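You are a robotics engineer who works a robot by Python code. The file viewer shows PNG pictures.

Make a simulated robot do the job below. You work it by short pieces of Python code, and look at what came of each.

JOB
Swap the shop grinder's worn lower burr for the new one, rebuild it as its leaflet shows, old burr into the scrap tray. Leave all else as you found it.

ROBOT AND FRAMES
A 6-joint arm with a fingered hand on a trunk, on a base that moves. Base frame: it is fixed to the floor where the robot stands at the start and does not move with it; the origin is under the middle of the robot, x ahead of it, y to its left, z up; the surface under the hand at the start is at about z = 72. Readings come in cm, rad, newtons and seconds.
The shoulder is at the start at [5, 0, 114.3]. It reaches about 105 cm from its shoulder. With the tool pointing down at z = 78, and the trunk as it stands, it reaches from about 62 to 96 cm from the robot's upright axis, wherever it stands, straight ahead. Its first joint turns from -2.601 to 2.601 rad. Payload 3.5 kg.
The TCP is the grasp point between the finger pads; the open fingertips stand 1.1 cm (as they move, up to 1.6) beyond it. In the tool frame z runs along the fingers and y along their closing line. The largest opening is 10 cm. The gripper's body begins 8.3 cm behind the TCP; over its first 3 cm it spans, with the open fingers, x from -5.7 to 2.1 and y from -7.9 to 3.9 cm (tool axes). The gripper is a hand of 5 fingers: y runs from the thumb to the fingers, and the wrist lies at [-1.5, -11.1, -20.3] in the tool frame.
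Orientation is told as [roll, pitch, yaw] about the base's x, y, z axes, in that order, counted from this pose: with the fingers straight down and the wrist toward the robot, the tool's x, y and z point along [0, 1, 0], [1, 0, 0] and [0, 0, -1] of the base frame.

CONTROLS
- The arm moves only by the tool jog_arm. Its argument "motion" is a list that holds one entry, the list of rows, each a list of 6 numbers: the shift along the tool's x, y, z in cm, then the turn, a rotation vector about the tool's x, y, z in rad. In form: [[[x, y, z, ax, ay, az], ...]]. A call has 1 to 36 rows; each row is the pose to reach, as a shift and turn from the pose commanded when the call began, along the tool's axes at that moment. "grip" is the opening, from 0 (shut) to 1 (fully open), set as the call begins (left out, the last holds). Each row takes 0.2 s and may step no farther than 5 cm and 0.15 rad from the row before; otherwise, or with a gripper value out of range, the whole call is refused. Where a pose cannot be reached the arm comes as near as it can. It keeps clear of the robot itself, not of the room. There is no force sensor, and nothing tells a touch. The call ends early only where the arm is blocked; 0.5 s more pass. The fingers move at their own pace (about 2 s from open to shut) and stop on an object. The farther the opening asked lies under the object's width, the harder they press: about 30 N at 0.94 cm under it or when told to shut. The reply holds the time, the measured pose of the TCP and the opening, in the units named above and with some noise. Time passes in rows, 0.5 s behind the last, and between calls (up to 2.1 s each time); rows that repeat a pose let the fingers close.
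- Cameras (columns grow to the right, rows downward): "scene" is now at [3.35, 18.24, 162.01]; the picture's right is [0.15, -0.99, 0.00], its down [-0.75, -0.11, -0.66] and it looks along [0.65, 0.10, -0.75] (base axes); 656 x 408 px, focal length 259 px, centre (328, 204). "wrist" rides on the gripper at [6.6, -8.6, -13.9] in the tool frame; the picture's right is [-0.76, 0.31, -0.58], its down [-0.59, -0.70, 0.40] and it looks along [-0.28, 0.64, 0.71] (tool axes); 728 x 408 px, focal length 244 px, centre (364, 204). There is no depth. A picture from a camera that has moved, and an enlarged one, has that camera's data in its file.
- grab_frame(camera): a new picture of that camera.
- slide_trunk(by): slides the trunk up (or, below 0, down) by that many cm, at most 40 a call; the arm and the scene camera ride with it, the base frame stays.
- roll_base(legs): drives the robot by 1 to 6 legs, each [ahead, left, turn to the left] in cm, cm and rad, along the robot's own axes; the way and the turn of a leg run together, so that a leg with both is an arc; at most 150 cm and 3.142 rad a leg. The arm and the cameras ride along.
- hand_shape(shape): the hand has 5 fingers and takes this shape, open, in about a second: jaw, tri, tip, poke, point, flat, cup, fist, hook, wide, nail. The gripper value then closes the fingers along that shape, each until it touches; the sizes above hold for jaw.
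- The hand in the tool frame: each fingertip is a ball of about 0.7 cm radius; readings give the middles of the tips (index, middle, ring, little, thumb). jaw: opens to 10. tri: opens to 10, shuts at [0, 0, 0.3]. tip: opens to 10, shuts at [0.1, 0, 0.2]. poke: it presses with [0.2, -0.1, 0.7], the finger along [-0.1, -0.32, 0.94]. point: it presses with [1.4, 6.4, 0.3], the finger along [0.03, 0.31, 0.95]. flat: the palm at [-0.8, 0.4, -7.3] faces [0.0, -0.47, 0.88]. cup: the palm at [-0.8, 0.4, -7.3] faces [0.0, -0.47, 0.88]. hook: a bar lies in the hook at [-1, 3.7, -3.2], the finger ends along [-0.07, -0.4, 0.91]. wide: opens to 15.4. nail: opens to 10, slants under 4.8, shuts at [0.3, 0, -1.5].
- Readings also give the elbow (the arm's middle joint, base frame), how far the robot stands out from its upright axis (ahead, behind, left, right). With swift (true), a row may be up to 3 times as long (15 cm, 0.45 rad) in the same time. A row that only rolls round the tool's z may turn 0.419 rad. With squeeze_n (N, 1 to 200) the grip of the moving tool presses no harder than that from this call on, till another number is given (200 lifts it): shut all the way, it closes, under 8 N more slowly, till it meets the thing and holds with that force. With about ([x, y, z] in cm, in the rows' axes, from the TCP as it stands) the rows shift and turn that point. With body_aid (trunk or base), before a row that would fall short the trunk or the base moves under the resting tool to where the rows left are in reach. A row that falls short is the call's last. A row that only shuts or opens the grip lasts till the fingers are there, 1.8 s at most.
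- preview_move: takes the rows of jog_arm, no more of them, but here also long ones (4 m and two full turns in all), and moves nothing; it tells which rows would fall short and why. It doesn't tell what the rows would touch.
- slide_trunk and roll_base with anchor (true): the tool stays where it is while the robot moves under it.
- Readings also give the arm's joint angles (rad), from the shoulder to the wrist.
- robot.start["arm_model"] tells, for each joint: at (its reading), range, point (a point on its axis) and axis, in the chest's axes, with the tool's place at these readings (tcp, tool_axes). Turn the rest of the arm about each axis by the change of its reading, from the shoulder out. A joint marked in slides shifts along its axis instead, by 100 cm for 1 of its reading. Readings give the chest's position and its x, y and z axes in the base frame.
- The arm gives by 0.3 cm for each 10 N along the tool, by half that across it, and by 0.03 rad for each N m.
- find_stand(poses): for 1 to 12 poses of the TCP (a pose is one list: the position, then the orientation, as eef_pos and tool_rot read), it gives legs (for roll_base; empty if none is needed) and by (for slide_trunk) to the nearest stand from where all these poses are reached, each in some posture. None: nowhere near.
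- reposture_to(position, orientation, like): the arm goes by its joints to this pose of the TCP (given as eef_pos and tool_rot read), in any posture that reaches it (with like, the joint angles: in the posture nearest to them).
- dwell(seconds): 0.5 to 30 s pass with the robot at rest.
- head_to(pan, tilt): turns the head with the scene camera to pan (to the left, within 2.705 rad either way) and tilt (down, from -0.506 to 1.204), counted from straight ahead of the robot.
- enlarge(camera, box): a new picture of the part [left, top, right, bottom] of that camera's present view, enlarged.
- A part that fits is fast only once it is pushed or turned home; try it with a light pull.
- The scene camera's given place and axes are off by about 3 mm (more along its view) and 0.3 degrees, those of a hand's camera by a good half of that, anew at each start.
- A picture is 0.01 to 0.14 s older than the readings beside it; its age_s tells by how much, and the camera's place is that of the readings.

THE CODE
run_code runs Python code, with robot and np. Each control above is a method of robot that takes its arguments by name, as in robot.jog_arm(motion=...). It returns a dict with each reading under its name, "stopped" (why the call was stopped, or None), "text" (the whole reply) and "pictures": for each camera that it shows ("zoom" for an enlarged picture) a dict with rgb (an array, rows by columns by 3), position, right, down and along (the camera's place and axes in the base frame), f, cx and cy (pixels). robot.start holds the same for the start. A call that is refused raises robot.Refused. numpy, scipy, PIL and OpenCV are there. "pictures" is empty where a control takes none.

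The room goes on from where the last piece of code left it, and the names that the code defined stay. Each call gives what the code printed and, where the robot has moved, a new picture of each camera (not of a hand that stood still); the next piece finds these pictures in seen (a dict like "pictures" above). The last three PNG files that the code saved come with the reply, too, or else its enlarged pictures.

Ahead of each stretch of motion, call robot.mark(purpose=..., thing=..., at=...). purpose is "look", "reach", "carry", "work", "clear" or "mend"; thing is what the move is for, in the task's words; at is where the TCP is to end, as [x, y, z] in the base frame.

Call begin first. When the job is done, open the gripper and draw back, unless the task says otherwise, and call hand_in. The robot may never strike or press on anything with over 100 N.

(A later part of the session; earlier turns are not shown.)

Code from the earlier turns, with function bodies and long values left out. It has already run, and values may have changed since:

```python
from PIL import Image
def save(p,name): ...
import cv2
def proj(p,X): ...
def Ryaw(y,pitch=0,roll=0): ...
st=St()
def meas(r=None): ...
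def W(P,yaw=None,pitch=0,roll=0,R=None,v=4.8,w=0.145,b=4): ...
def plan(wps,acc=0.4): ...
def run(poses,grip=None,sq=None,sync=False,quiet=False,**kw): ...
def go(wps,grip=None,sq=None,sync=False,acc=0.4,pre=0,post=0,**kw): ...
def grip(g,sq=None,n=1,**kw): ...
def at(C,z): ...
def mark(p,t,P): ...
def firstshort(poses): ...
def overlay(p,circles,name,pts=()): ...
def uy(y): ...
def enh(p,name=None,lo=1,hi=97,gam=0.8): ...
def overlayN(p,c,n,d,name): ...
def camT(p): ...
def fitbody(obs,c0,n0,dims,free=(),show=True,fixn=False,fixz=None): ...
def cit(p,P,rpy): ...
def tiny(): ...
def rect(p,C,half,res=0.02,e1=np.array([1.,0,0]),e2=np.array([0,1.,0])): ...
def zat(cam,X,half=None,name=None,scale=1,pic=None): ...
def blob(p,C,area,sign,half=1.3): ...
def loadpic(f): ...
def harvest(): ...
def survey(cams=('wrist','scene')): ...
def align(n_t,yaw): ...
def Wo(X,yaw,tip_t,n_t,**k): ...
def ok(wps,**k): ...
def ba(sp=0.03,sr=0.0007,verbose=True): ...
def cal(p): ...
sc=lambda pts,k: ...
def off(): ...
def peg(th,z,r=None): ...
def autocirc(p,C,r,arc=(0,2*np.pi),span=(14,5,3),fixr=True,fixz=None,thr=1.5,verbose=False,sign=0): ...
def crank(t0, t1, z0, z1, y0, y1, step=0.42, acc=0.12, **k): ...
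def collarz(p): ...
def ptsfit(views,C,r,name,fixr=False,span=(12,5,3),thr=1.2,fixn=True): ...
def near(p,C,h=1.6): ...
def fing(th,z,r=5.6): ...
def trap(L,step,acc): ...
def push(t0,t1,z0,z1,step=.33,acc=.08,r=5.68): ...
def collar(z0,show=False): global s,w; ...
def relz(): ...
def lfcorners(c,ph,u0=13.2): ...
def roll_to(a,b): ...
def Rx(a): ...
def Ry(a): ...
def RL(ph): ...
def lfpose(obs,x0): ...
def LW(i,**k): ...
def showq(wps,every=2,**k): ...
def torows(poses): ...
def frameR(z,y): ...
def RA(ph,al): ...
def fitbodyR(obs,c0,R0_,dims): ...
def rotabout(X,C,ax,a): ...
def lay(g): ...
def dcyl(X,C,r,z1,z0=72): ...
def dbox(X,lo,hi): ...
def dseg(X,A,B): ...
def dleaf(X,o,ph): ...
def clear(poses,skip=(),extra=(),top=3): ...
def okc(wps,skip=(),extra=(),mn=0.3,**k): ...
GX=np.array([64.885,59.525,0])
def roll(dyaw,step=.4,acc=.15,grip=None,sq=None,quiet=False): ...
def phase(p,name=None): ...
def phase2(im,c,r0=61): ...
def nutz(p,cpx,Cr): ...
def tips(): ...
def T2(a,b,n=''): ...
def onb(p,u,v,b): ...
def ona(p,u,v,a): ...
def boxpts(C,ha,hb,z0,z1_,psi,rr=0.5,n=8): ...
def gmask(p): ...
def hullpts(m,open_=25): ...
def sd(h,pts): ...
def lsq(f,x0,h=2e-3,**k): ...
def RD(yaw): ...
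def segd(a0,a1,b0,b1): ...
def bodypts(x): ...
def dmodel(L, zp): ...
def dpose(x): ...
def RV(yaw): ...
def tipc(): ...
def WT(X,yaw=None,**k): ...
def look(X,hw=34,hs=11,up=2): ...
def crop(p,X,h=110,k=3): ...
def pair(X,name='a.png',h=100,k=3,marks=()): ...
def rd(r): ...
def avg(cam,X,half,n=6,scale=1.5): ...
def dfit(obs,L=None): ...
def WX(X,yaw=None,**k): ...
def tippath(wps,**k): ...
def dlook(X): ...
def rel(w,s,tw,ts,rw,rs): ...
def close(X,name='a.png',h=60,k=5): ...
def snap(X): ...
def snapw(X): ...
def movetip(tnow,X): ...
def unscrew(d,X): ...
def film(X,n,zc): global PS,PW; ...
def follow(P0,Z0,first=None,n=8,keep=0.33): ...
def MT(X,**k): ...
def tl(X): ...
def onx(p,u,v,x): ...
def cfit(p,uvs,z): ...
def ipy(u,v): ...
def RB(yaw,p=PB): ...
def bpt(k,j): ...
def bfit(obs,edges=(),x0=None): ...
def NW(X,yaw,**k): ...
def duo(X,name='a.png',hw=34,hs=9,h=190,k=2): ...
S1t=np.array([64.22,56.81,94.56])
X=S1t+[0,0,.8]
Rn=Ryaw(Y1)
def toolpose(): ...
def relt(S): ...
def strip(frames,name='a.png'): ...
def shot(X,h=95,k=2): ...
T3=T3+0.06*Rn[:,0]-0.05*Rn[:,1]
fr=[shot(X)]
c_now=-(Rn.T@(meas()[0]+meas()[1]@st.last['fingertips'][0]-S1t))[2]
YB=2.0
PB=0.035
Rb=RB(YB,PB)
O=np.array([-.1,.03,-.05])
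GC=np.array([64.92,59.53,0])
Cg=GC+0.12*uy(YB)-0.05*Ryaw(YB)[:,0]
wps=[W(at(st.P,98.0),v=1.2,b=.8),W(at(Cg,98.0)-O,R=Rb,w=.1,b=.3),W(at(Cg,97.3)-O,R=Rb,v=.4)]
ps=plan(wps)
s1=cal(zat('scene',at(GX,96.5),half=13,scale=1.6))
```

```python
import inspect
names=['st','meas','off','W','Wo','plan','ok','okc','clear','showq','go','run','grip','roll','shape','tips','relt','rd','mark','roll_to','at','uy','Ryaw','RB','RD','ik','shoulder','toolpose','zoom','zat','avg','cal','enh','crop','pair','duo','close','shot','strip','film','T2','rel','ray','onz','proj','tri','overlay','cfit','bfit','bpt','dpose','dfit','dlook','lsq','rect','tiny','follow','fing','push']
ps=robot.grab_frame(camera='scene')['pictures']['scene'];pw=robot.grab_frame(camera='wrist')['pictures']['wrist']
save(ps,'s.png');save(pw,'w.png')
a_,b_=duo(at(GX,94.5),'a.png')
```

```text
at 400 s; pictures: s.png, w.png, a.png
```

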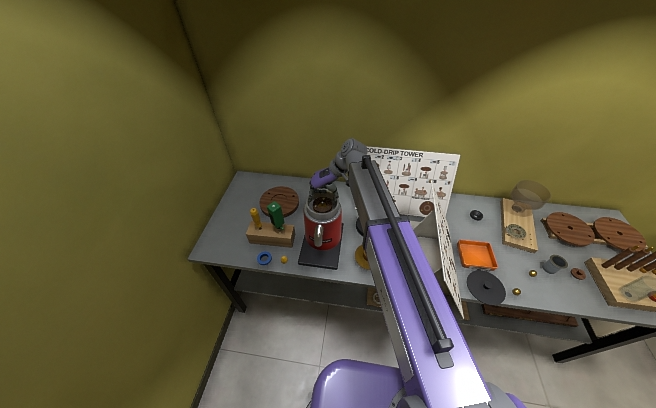

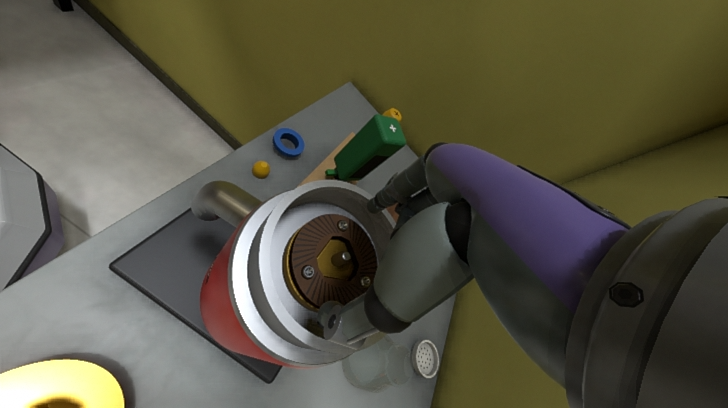

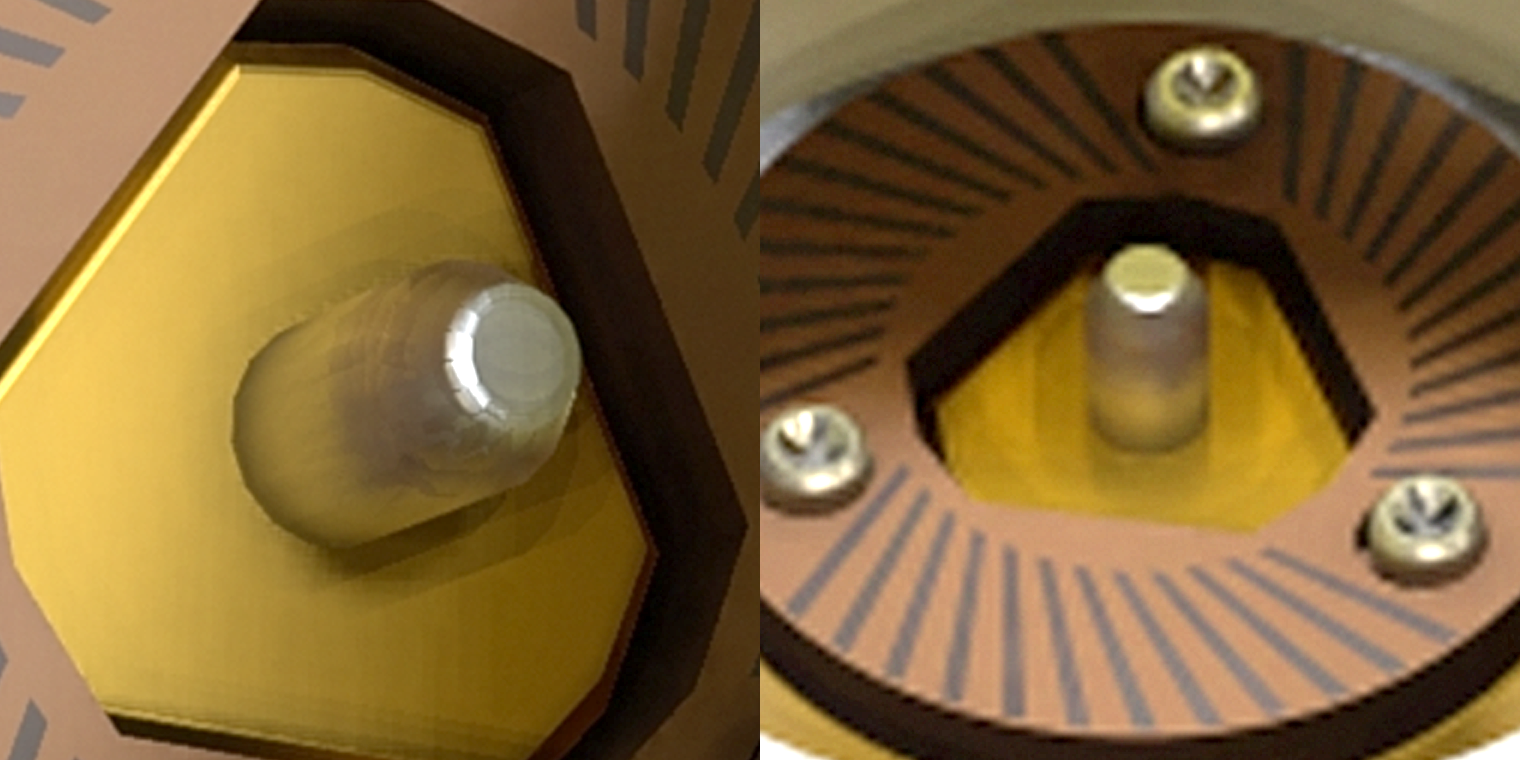

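```python
print(YB,PB,Rb,GX)
BC=at(GX,94.56)
mark('reach','worn lower burr',at(GX,94.45))
relt(BC)
xh=Ryaw(YB)[:,0];yh=Ryaw(YB)[:,1];print(xh,yh)
P1=st.P-0.1*xh
r=go([W(at(P1,95.5),R=Rb,v=1.2)],post=1);relt(BC);tips()
a_,b_=pair(at(GX,94.5),'a.png',h=250,k=1)
```

```text
2.0 0.035 [[-0.909 -0.416  0.015]
 [-0.416  0.909 -0.032]
 [ 0.    -0.035 -0.999]] [64.885 59.525  0.   ]
   tips rel [array([ 0.09,  4.72, -2.32]), array([ 0.05, -4.37, -2.5 ])]
[-0.909 -0.416  0.   ] [-0.416  0.909  0.   ]
t 401.0 n 4 stop None pos [64.9  59.76 95.36] rpy [-0.002, 0.033, 2.0] gap 7.52 err [-0.206  0.088 -0.14 ] [ 0.003 -0.001  0.   ]
   tips rel [array([-0.11,  4.76, -0.44]), array([-0.15, -4.33, -0.62])]
   tips [0.0, 4.56, 0.21] [-0.88, -1.17, -3.21] [-0.04, -4.53, 0.33] gap 7.52
at 401 s; pictures: scene, wrist, a.png
```

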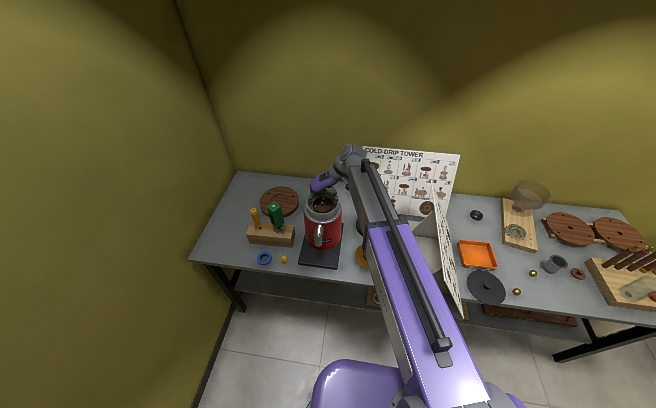

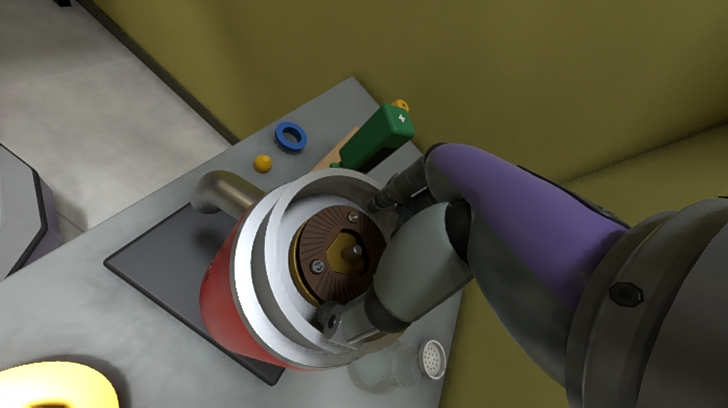

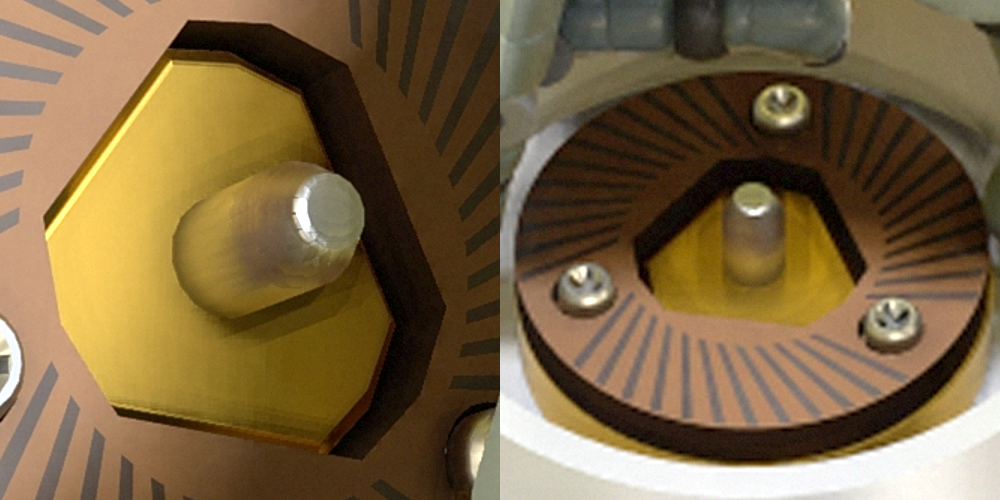

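```python
P,R=meas();ft=np.array(st.last['fingertips']);Ti=P+R@ft[0];Tt=P+R@ft[4]
s=avg('scene',at(GX,95),15,n=3,scale=2);save(enh(s,hi=99.5),'s.png')
wt=avg('wrist',Tt,40,n=2);wi=avg('wrist',Ti,34,n=2)
a=enh(crop(wt,Tt,200,2),hi=99.5)['rgb'];b=enh(crop(wi,Ti,200,2),hi=99.5)['rgb'];Image.fromarray(np.hstack([a,b])).save('a.png')
```

```text
at 401 s; pictures: s.png, a.png
```

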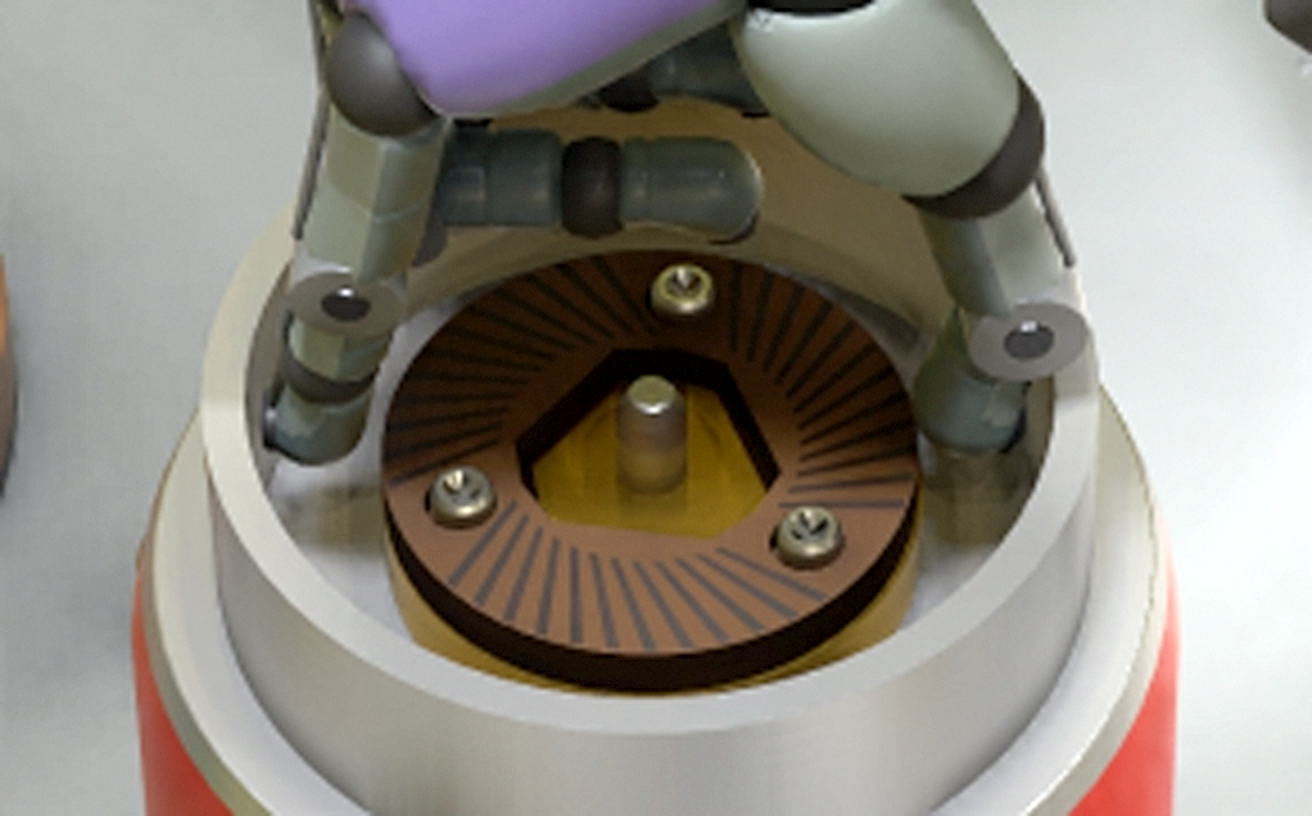

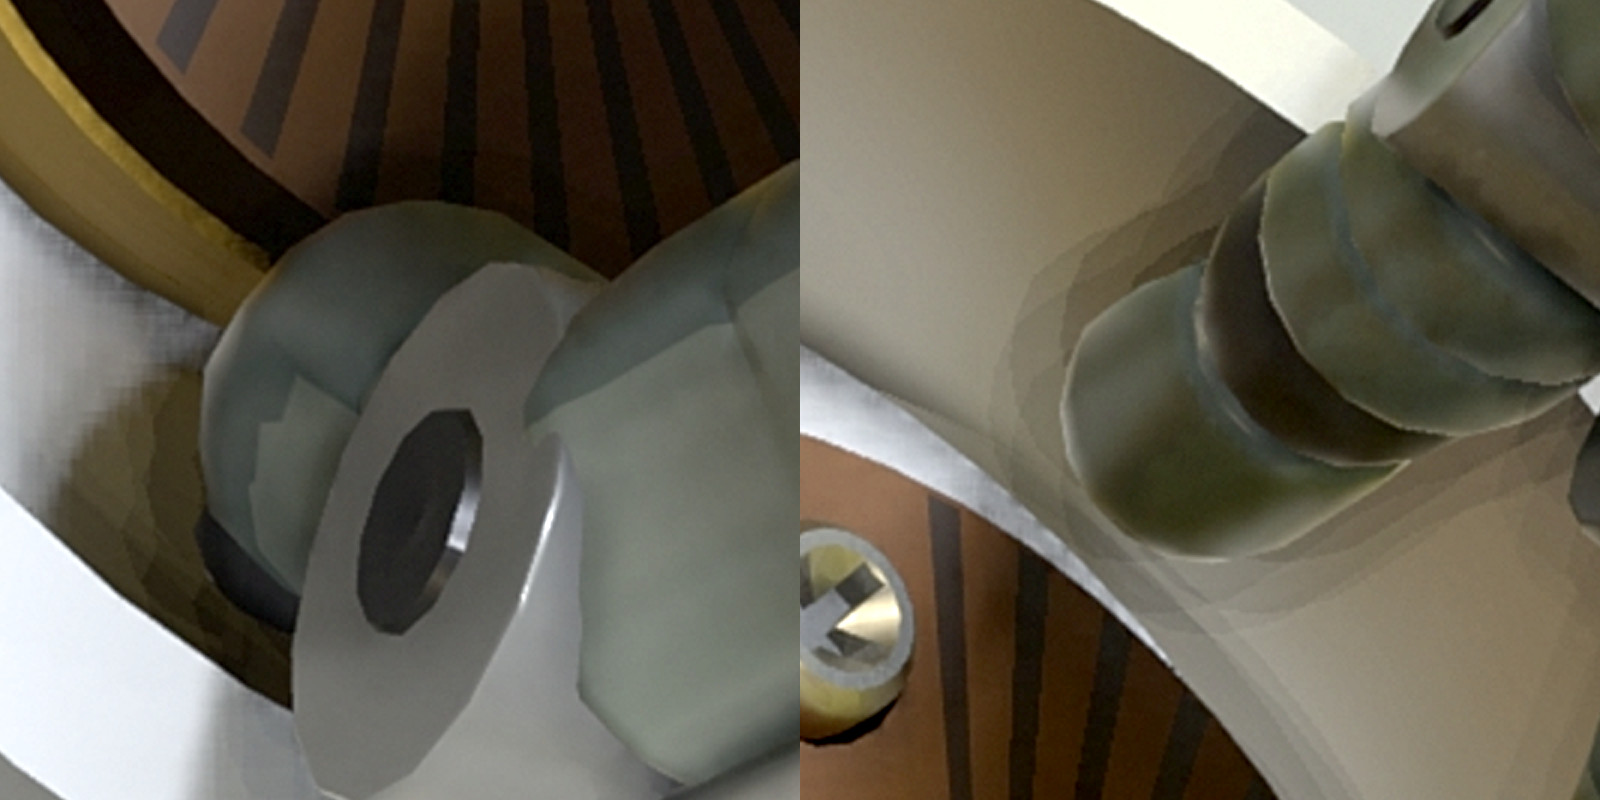

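```python
P1=st.P+0.06*xh
r=go([W(at(P1,94.95),R=Rb,v=0.4)],post=1);relt(BC);tips()
if r['finger_gap']>7.3 and not r['stopped']:
    r=go([W(at(P1,94.58),R=Rb,v=0.3)],post=1);relt(BC);tips()
s=avg('scene',at(GX,95),15,n=3,scale=2);save(enh(s,hi=99.5),'s.png')
```

```text
t 402.1 n 3 stop None pos [64.85 59.77 94.99] rpy [-0.002, 0.035, 2.001] gap 7.61 err [-0.202  0.123  0.04 ] [ 0.001 -0.002  0.001]
   tips rel [array([-0.07,  4.79, -0.06]), array([-0.11, -4.3 , -0.26])]
   tips [0.0, 4.56, 0.21] [-0.88, -1.17, -3.21] [-0.04, -4.53, 0.33] gap 7.61
t 402.9 n 3 stop None pos [64.94 59.66 94.76] rpy [-0.003, 0.043, 2.0] gap 7.67 err [-0.112  0.013  0.18 ] [-0.006 -0.006  0.   ]
   tips rel [array([-0.11,  4.65,  0.21]), array([-0.12, -4.44, -0.1 ])]
   tips [0.0, 4.56, 0.21] [-0.88, -1.17, -3.21] [-0.01, -4.53, 0.3] gap 7.67
at 403 s; pictures: scene, wrist, s.png
```

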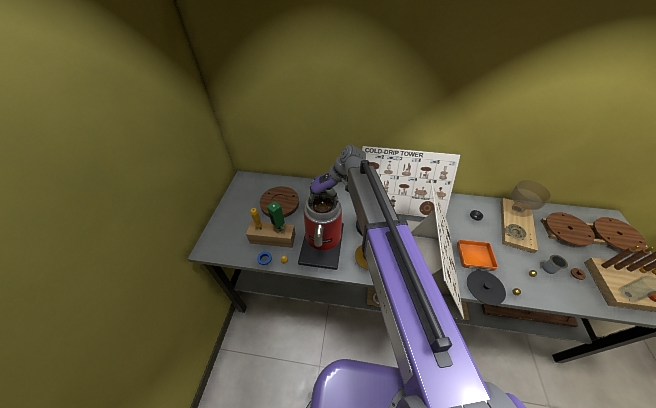

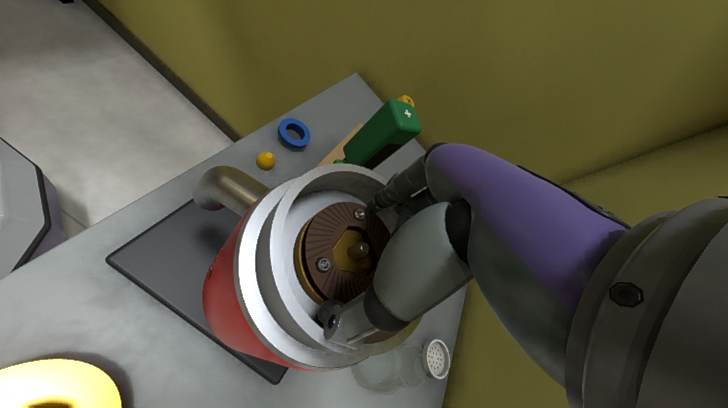

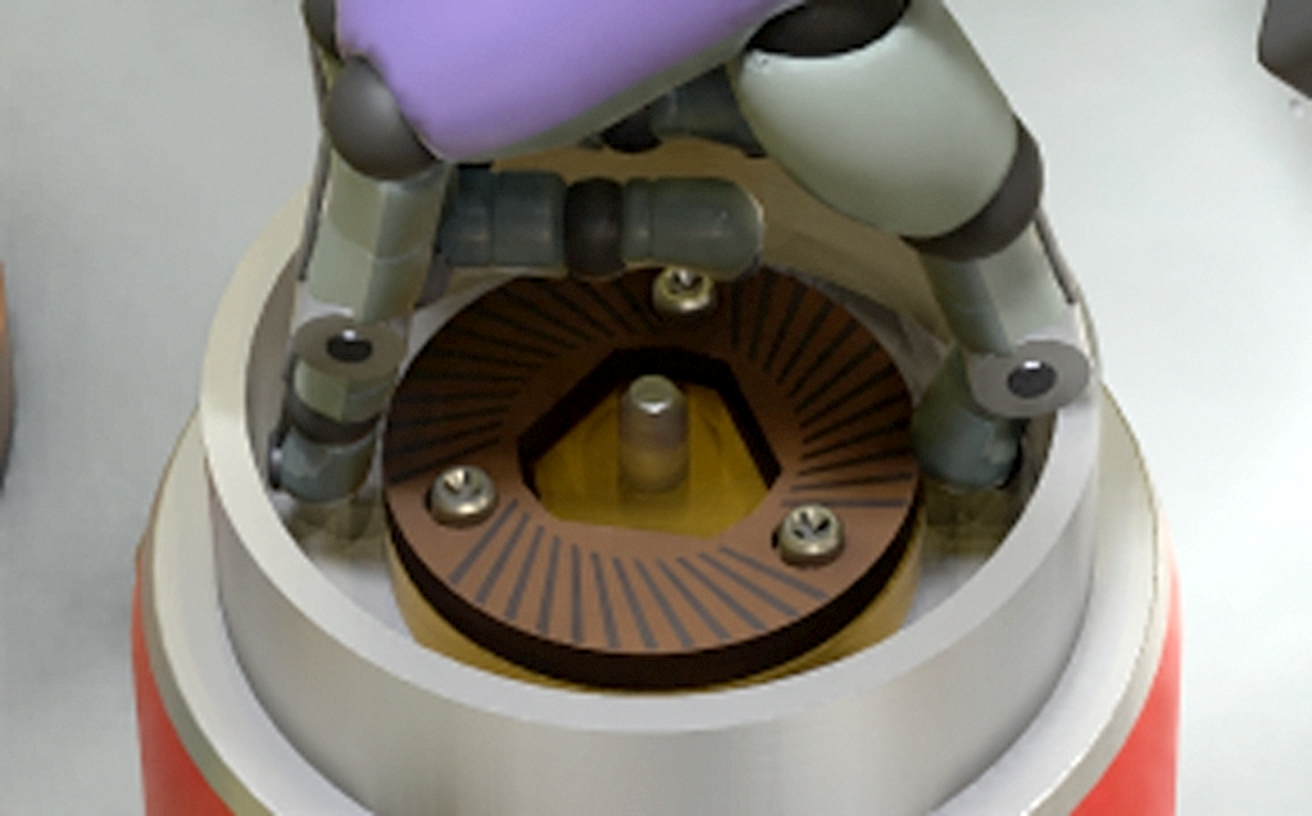

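```python
P1=st.P-0.1*yh
r=go([W(at(P1,94.15),R=Rb,v=0.3)],post=1);relt(BC);tips()
P,R=meas();ft=np.array(st.last['fingertips']);Ti=P+R@ft[0];Tt=P+R@ft[4]
s=avg('scene',at(GX,95),15,n=3,scale=2);save(enh(s,hi=99.5),'s.png')
wt=avg('wrist',Tt,55,n=2);wi=avg('wrist',Ti,34,n=2)
a=enh(crop(wt,Tt,300,1),hi=99.5)['rgb'];b=enh(crop(wi,Ti,300,1),hi=99.5)['rgb'];Image.fromarray(np.hstack([a,b])).save('a.png')
```

```text
t 403.7 n 3 stop None pos [64.84 59.76 94.39] rpy [0.0, 0.054, 2.0] gap 7.82 err [-0.254  0.204  0.24 ] [-0.017 -0.008 -0.   ]
   tips rel [array([-0.06,  4.77,  0.63]), array([-0.06, -4.36,  0.21])]
   tips [0.0, 4.56, 0.21] [-0.88, -1.17, -3.21] [0.0, -4.58, 0.29] gap 7.82
at 404 s; pictures: scene, wrist, s.png, a.png
```

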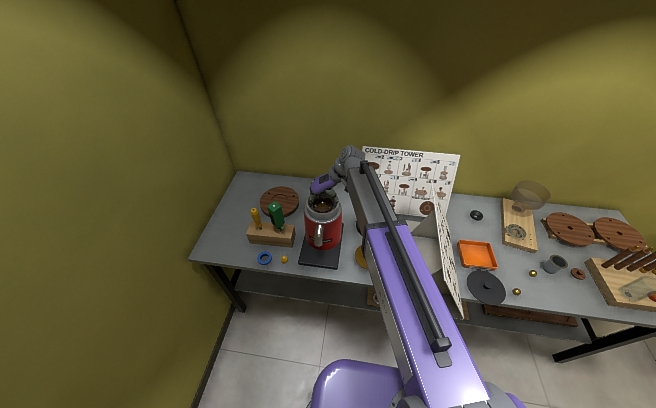

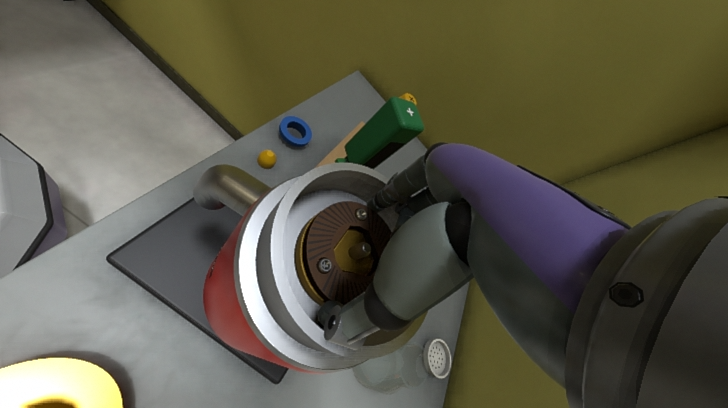

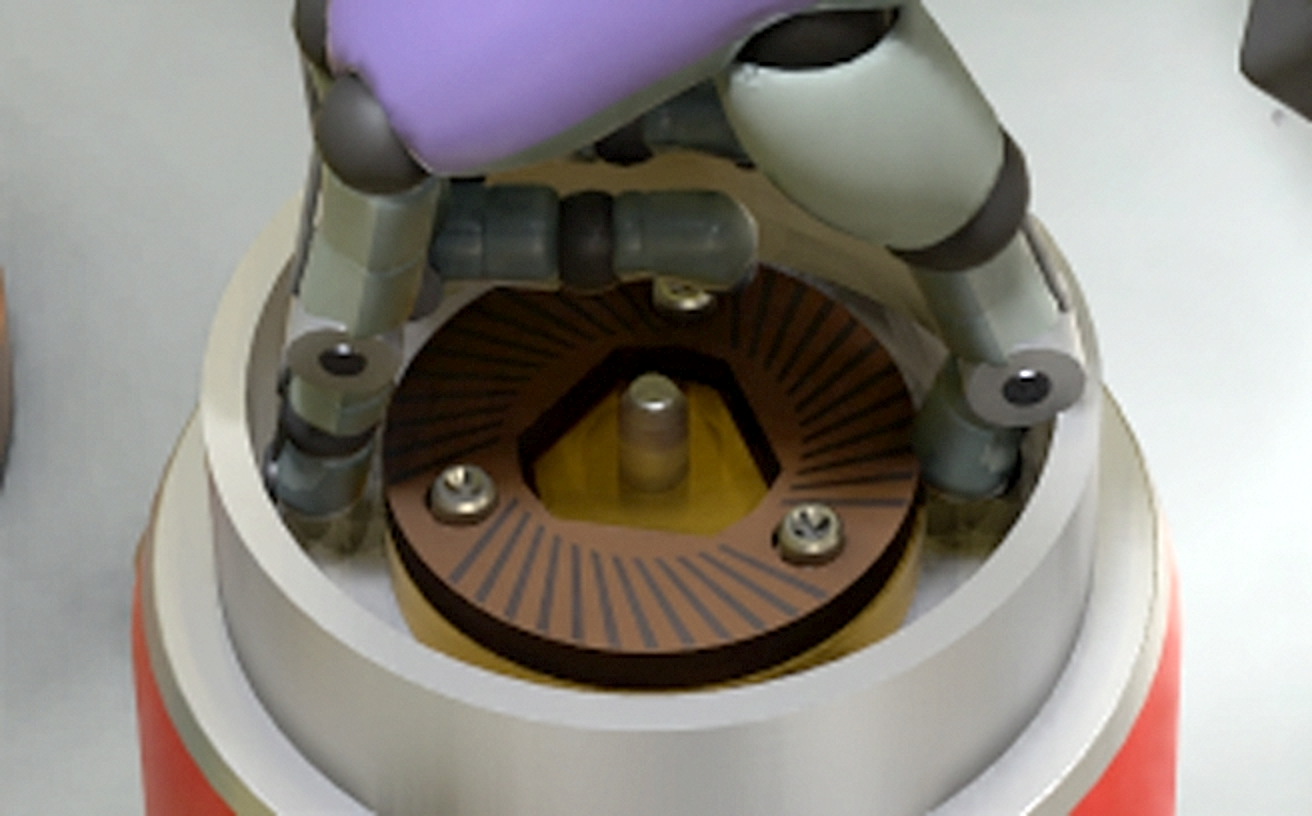

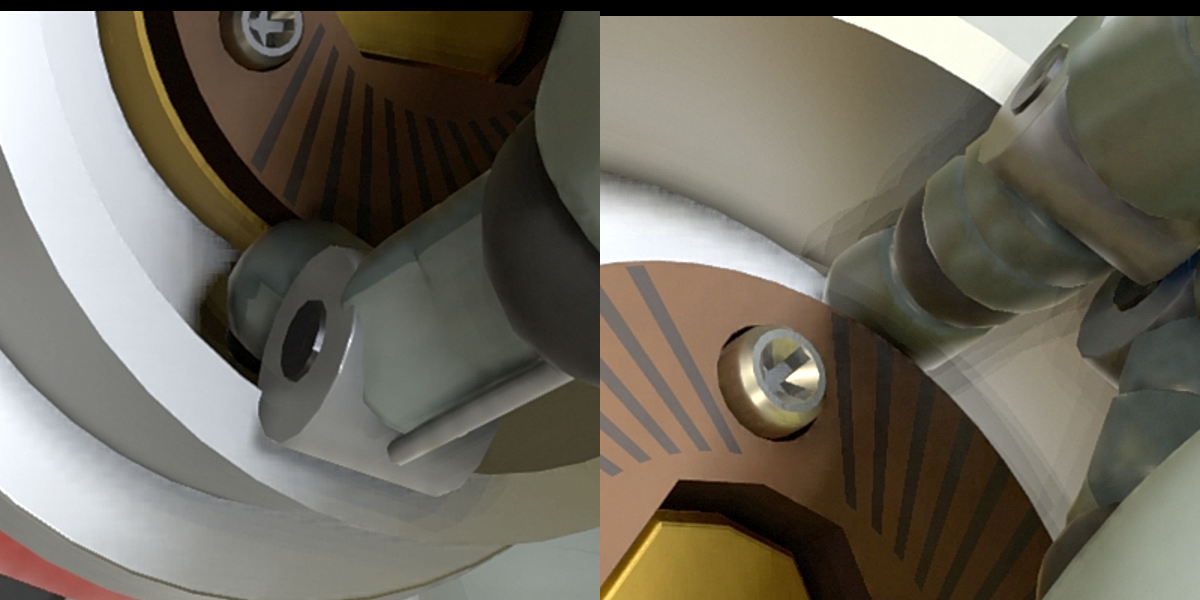

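```python
tt=np.array([0,-4.55,0.3])
Xt=st.P+st.R@tt
R2=RB(YB,0.012);P2=Xt-R2@tt+np.array([0,0,-0.06])
r=go([W(P2,R=R2,v=0.3)],post=0);relt(BC);tips()
r=grip(0.0,14,n=2);relt(BC);tips()
s=avg('scene',at(GX,95),15,n=3,scale=2);save(enh(s,hi=99.5),'s.png')
```

```text
t 404.5 n 2 stop None pos [64.86 59.86 94.58] rpy [-0.003, 0.037, 2.005] gap 7.87 err [-0.235  0.308  0.385] [-0.021 -0.013  0.005]
   tips rel [array([-0.12,  4.86,  0.36]), array([-0.12, -4.27,  0.1 ])]
   tips [0.0, 4.56, 0.21] [-0.88, -1.17, -3.21] [0.0, -4.58, 0.29] gap 7.87
t 406.1 n 2 stop None pos [64.83 59.68 94.55] rpy [-0.005, 0.033, 2.003] gap 6.74 err [-0.265  0.128  0.355] [-0.017 -0.013  0.003]
   tips rel [array([-0.02,  4.06,  0.4 ]), array([ 0.05, -4.24,  0.23])]
   tips [0.0, 3.91, 0.26] [-0.85, -1.65, -4.27] [0.07, -4.39, 0.36] gap 6.74
at 406 s; pictures: scene, wrist, s.png
```

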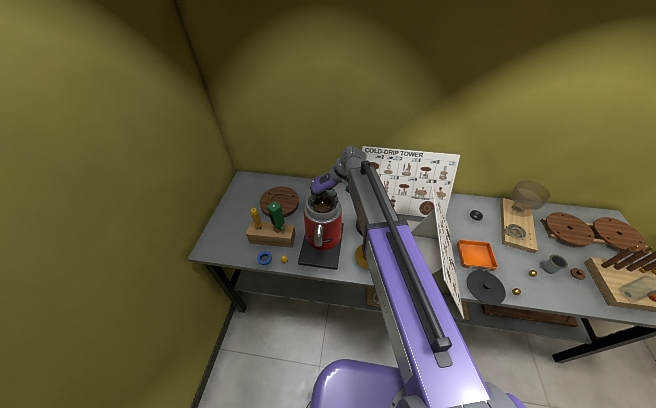

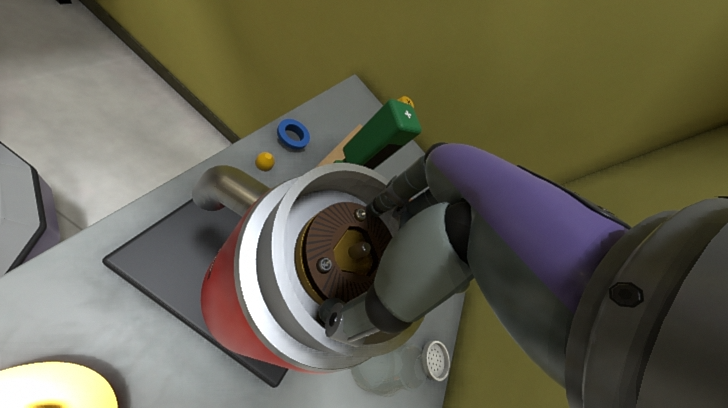

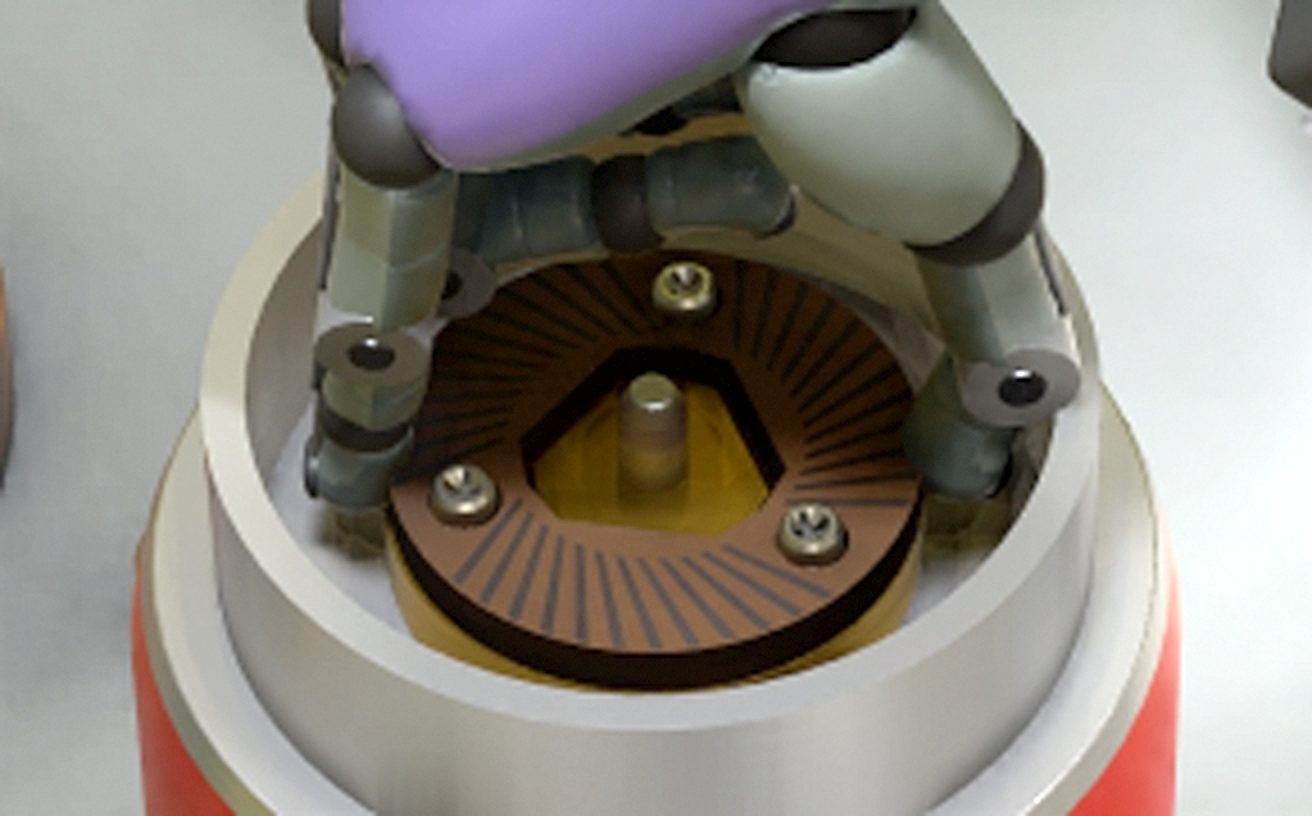

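```python
mark('carry','worn lower burr',at(GX,95.6))
r=go([W(st.P+[0,0,1.4],R=RB(YB,0.025),v=0.5)],post=1);relt(BC);tips()
P,R=meas();ft=np.array(st.last['fingertips']);Ti=P+R@ft[0];Tt=P+R@ft[4]
s=avg('scene',at(GX,95),15,n=3,scale=2);save(enh(s,hi=99.5),'s.png')
wt=avg('wrist',P,70,n=2);save(enh(wt,hi=99.5),'a.png')
```

```text
t 407.3 n 5 stop None pos [65.03 59.8  95.48] rpy [0.0, 0.031, 2.002] gap 6.44 err [-0.065  0.248 -0.115] [-0.005 -0.003  0.002]
   tips rel [array([-0.22,  3.95, -0.36]), array([-0.37, -3.64, -0.74])]
   tips [0.03, 3.78, 0.44] [-0.82, -1.59, -4.83] [-0.12, -3.82, 0.3] gap 6.44
at 407 s; pictures: scene, wrist, s.png, a.png
```

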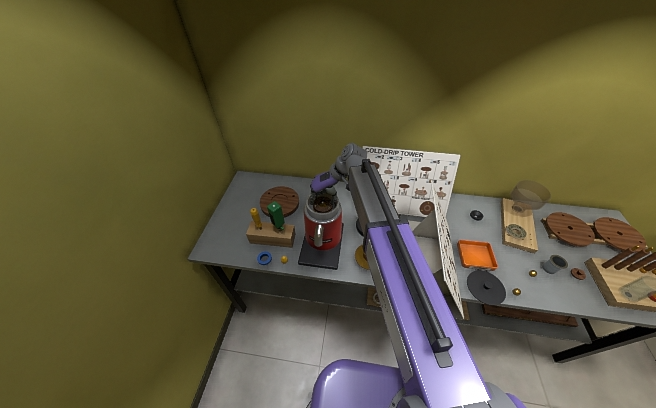

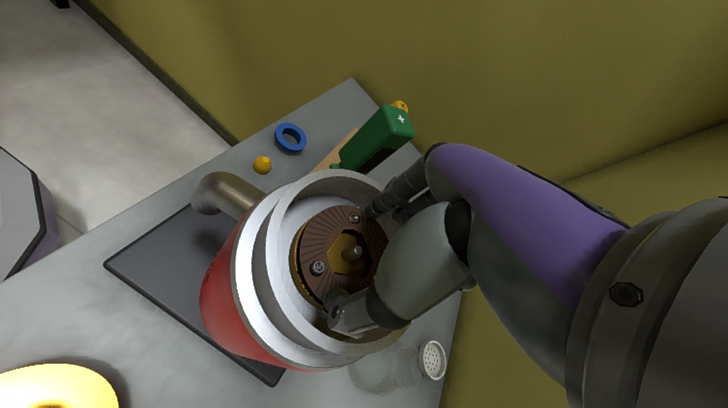

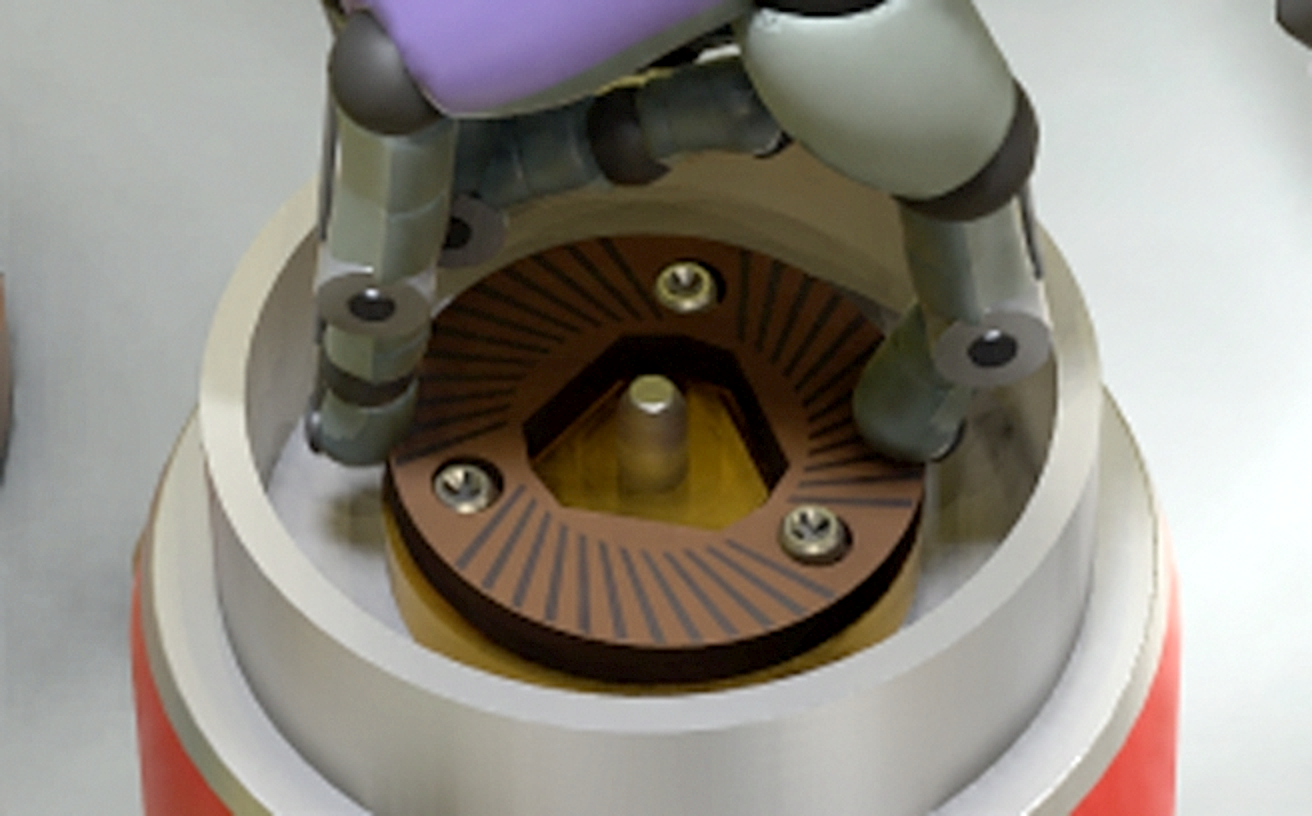

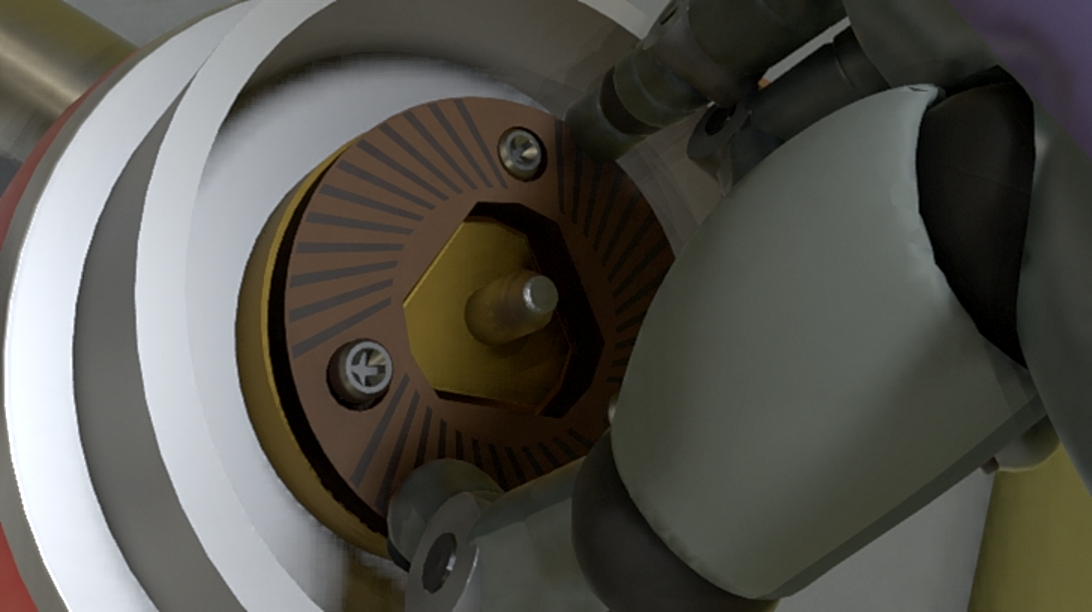

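```python
wt=avg('wrist',Tt,36,n=3);s=avg('scene',Tt,7,n=5,scale=2)
a=enh(crop(wt,Tt,200,2),hi=99.5)['rgb'];b=enh(crop(s,Tt,200,2),hi=99.5)['rgb'];Image.fromarray(np.hstack([a,b])).save('a.png')
w2=avg('wrist',at(GX,94.8),45,n=2);s2=avg('scene',at(GX,94.8),10,n=3)
A=crop(w2,at(GX,94.8),300,1);B=crop(s2,at(GX,94.8),300,1)
ims=[]
for p in (A,B):
    im=enh(p,hi=99.5)['rgb'].copy()
    for z,c in ((94.56,(0,255,0)),(94.86,(255,0,0))):
        for t in np.linspace(0,2*np.pi,60):
            u,v=proj(p,at(GX,z)+3.75*uy(t));cv2.circle(im,(int(u),int(v)),1,c,-1)
    ims.append(im)
Image.fromarray(np.hstack(ims)).save('b.png')
```

```text
at 407 s; pictures: a.png, b.png
```

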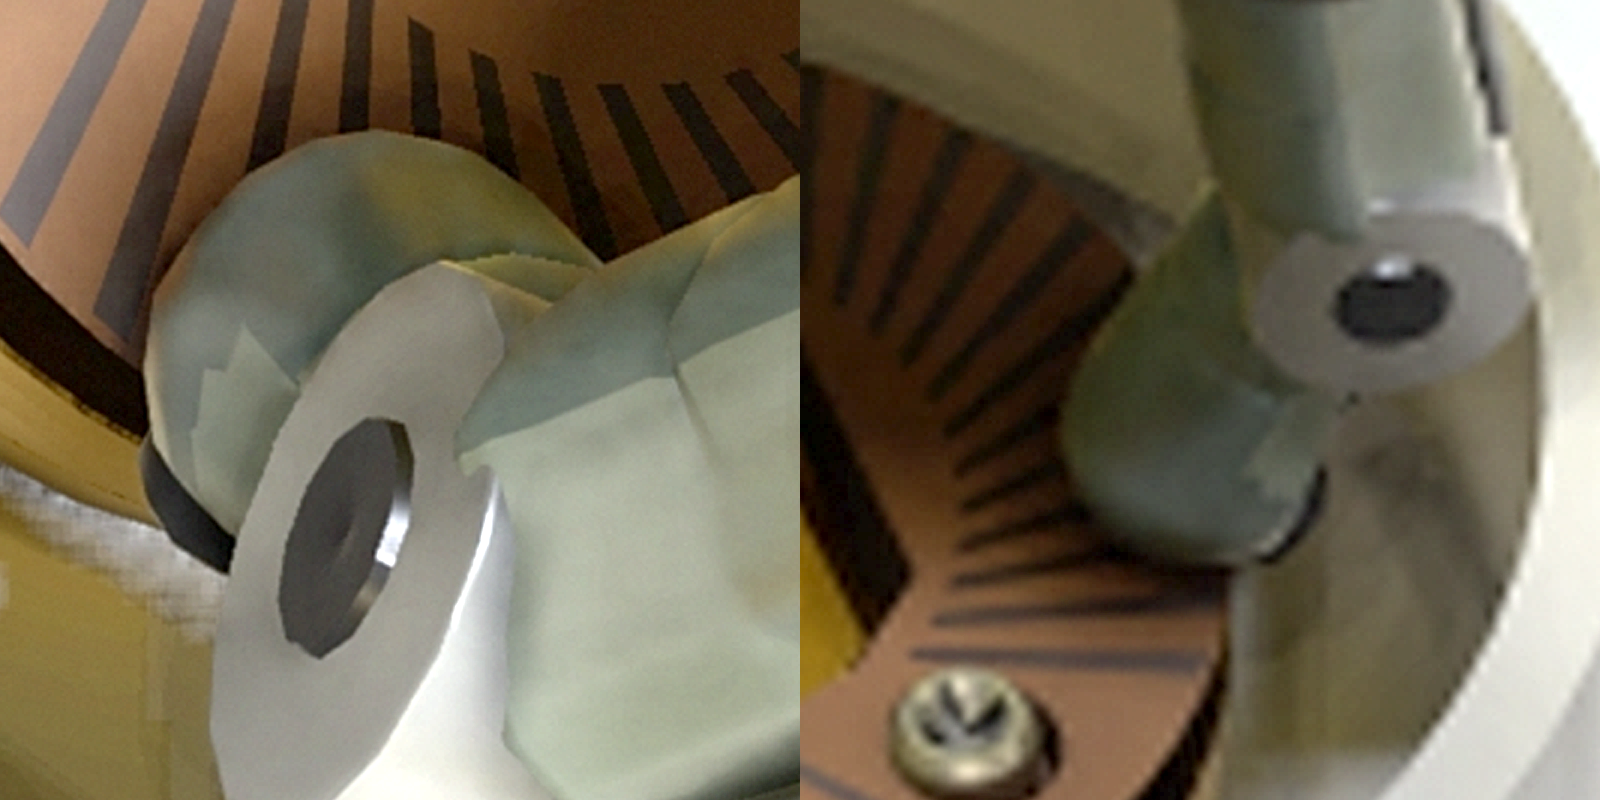

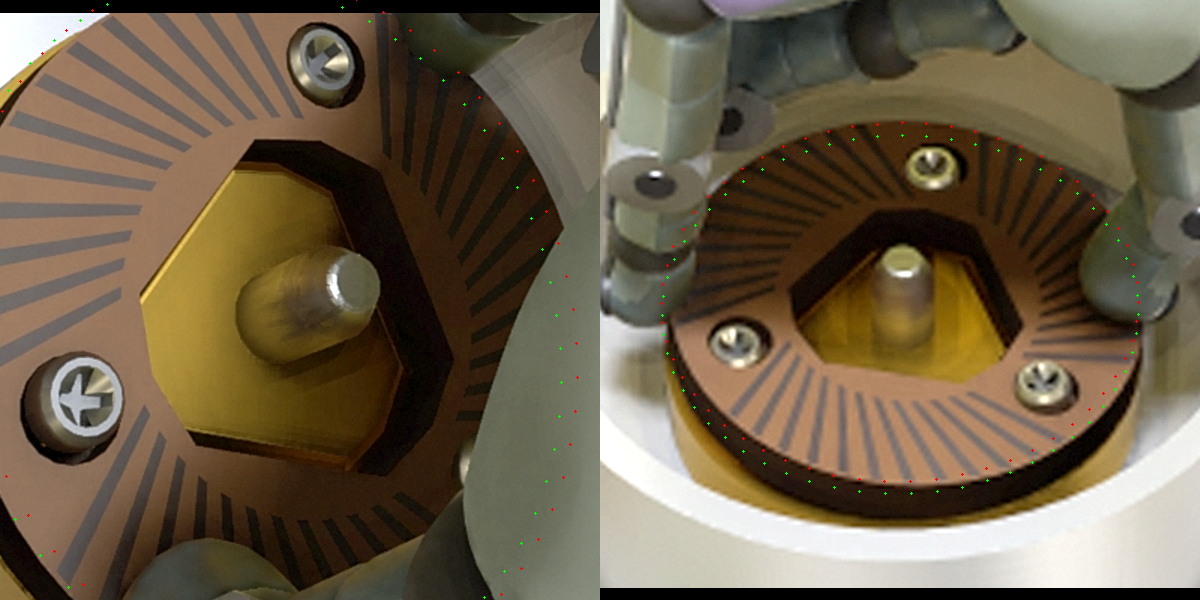

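```python
mark('mend','worn lower burr',meas()[0]+0.3*yh)
r=go([W(st.P+0.32*yh+0.15*xh+[0,0,0.05],v=0.2)],post=0);relt(BC);tips()
s=avg('scene',at(GX,95),15,n=3,scale=2);save(enh(s,hi=99.5),'b.png')
r=grip(0.77,14,n=2);relt(BC);tips()
P,R=meas()
s=avg('scene',at(GX,95),15,n=3,scale=2);save(enh(s,hi=99.5),'s.png')
wt=avg('wrist',P,70,n=2);save(enh(wt,hi=99.5),'a.png')
```

```text
t 408.1 n 3 stop None pos [64.78 59.81 95.51] rpy [0.0, 0.03, 2.002] gap 6.03 err [-0.046  0.03  -0.135] [-0.005 -0.002  0.002]
   tips rel [array([-0.07,  3.99, -0.45]), array([-0.14, -3.52, -0.76])]
   tips [-0.05, 3.7, 0.39] [-0.82, -1.59, -4.83] [-0.12, -3.82, 0.3] gap 6.03
t 409.8 n 2 stop None pos [64.74 59.8  95.53] rpy [0.0, 0.027, 2.003] gap 7.75 err [-0.086  0.02  -0.115] [-0.002 -0.001  0.003]
   tips rel [array([ 0.02,  4.85, -0.68]), array([-0.02, -4.39, -0.76])]
   tips [0.0, 4.55, 0.17] [-0.94, -1.14, -3.27] [-0.04, -4.69, 0.34] gap 7.75
at 410 s; pictures: scene, wrist, b.png, s.png, a.png
```

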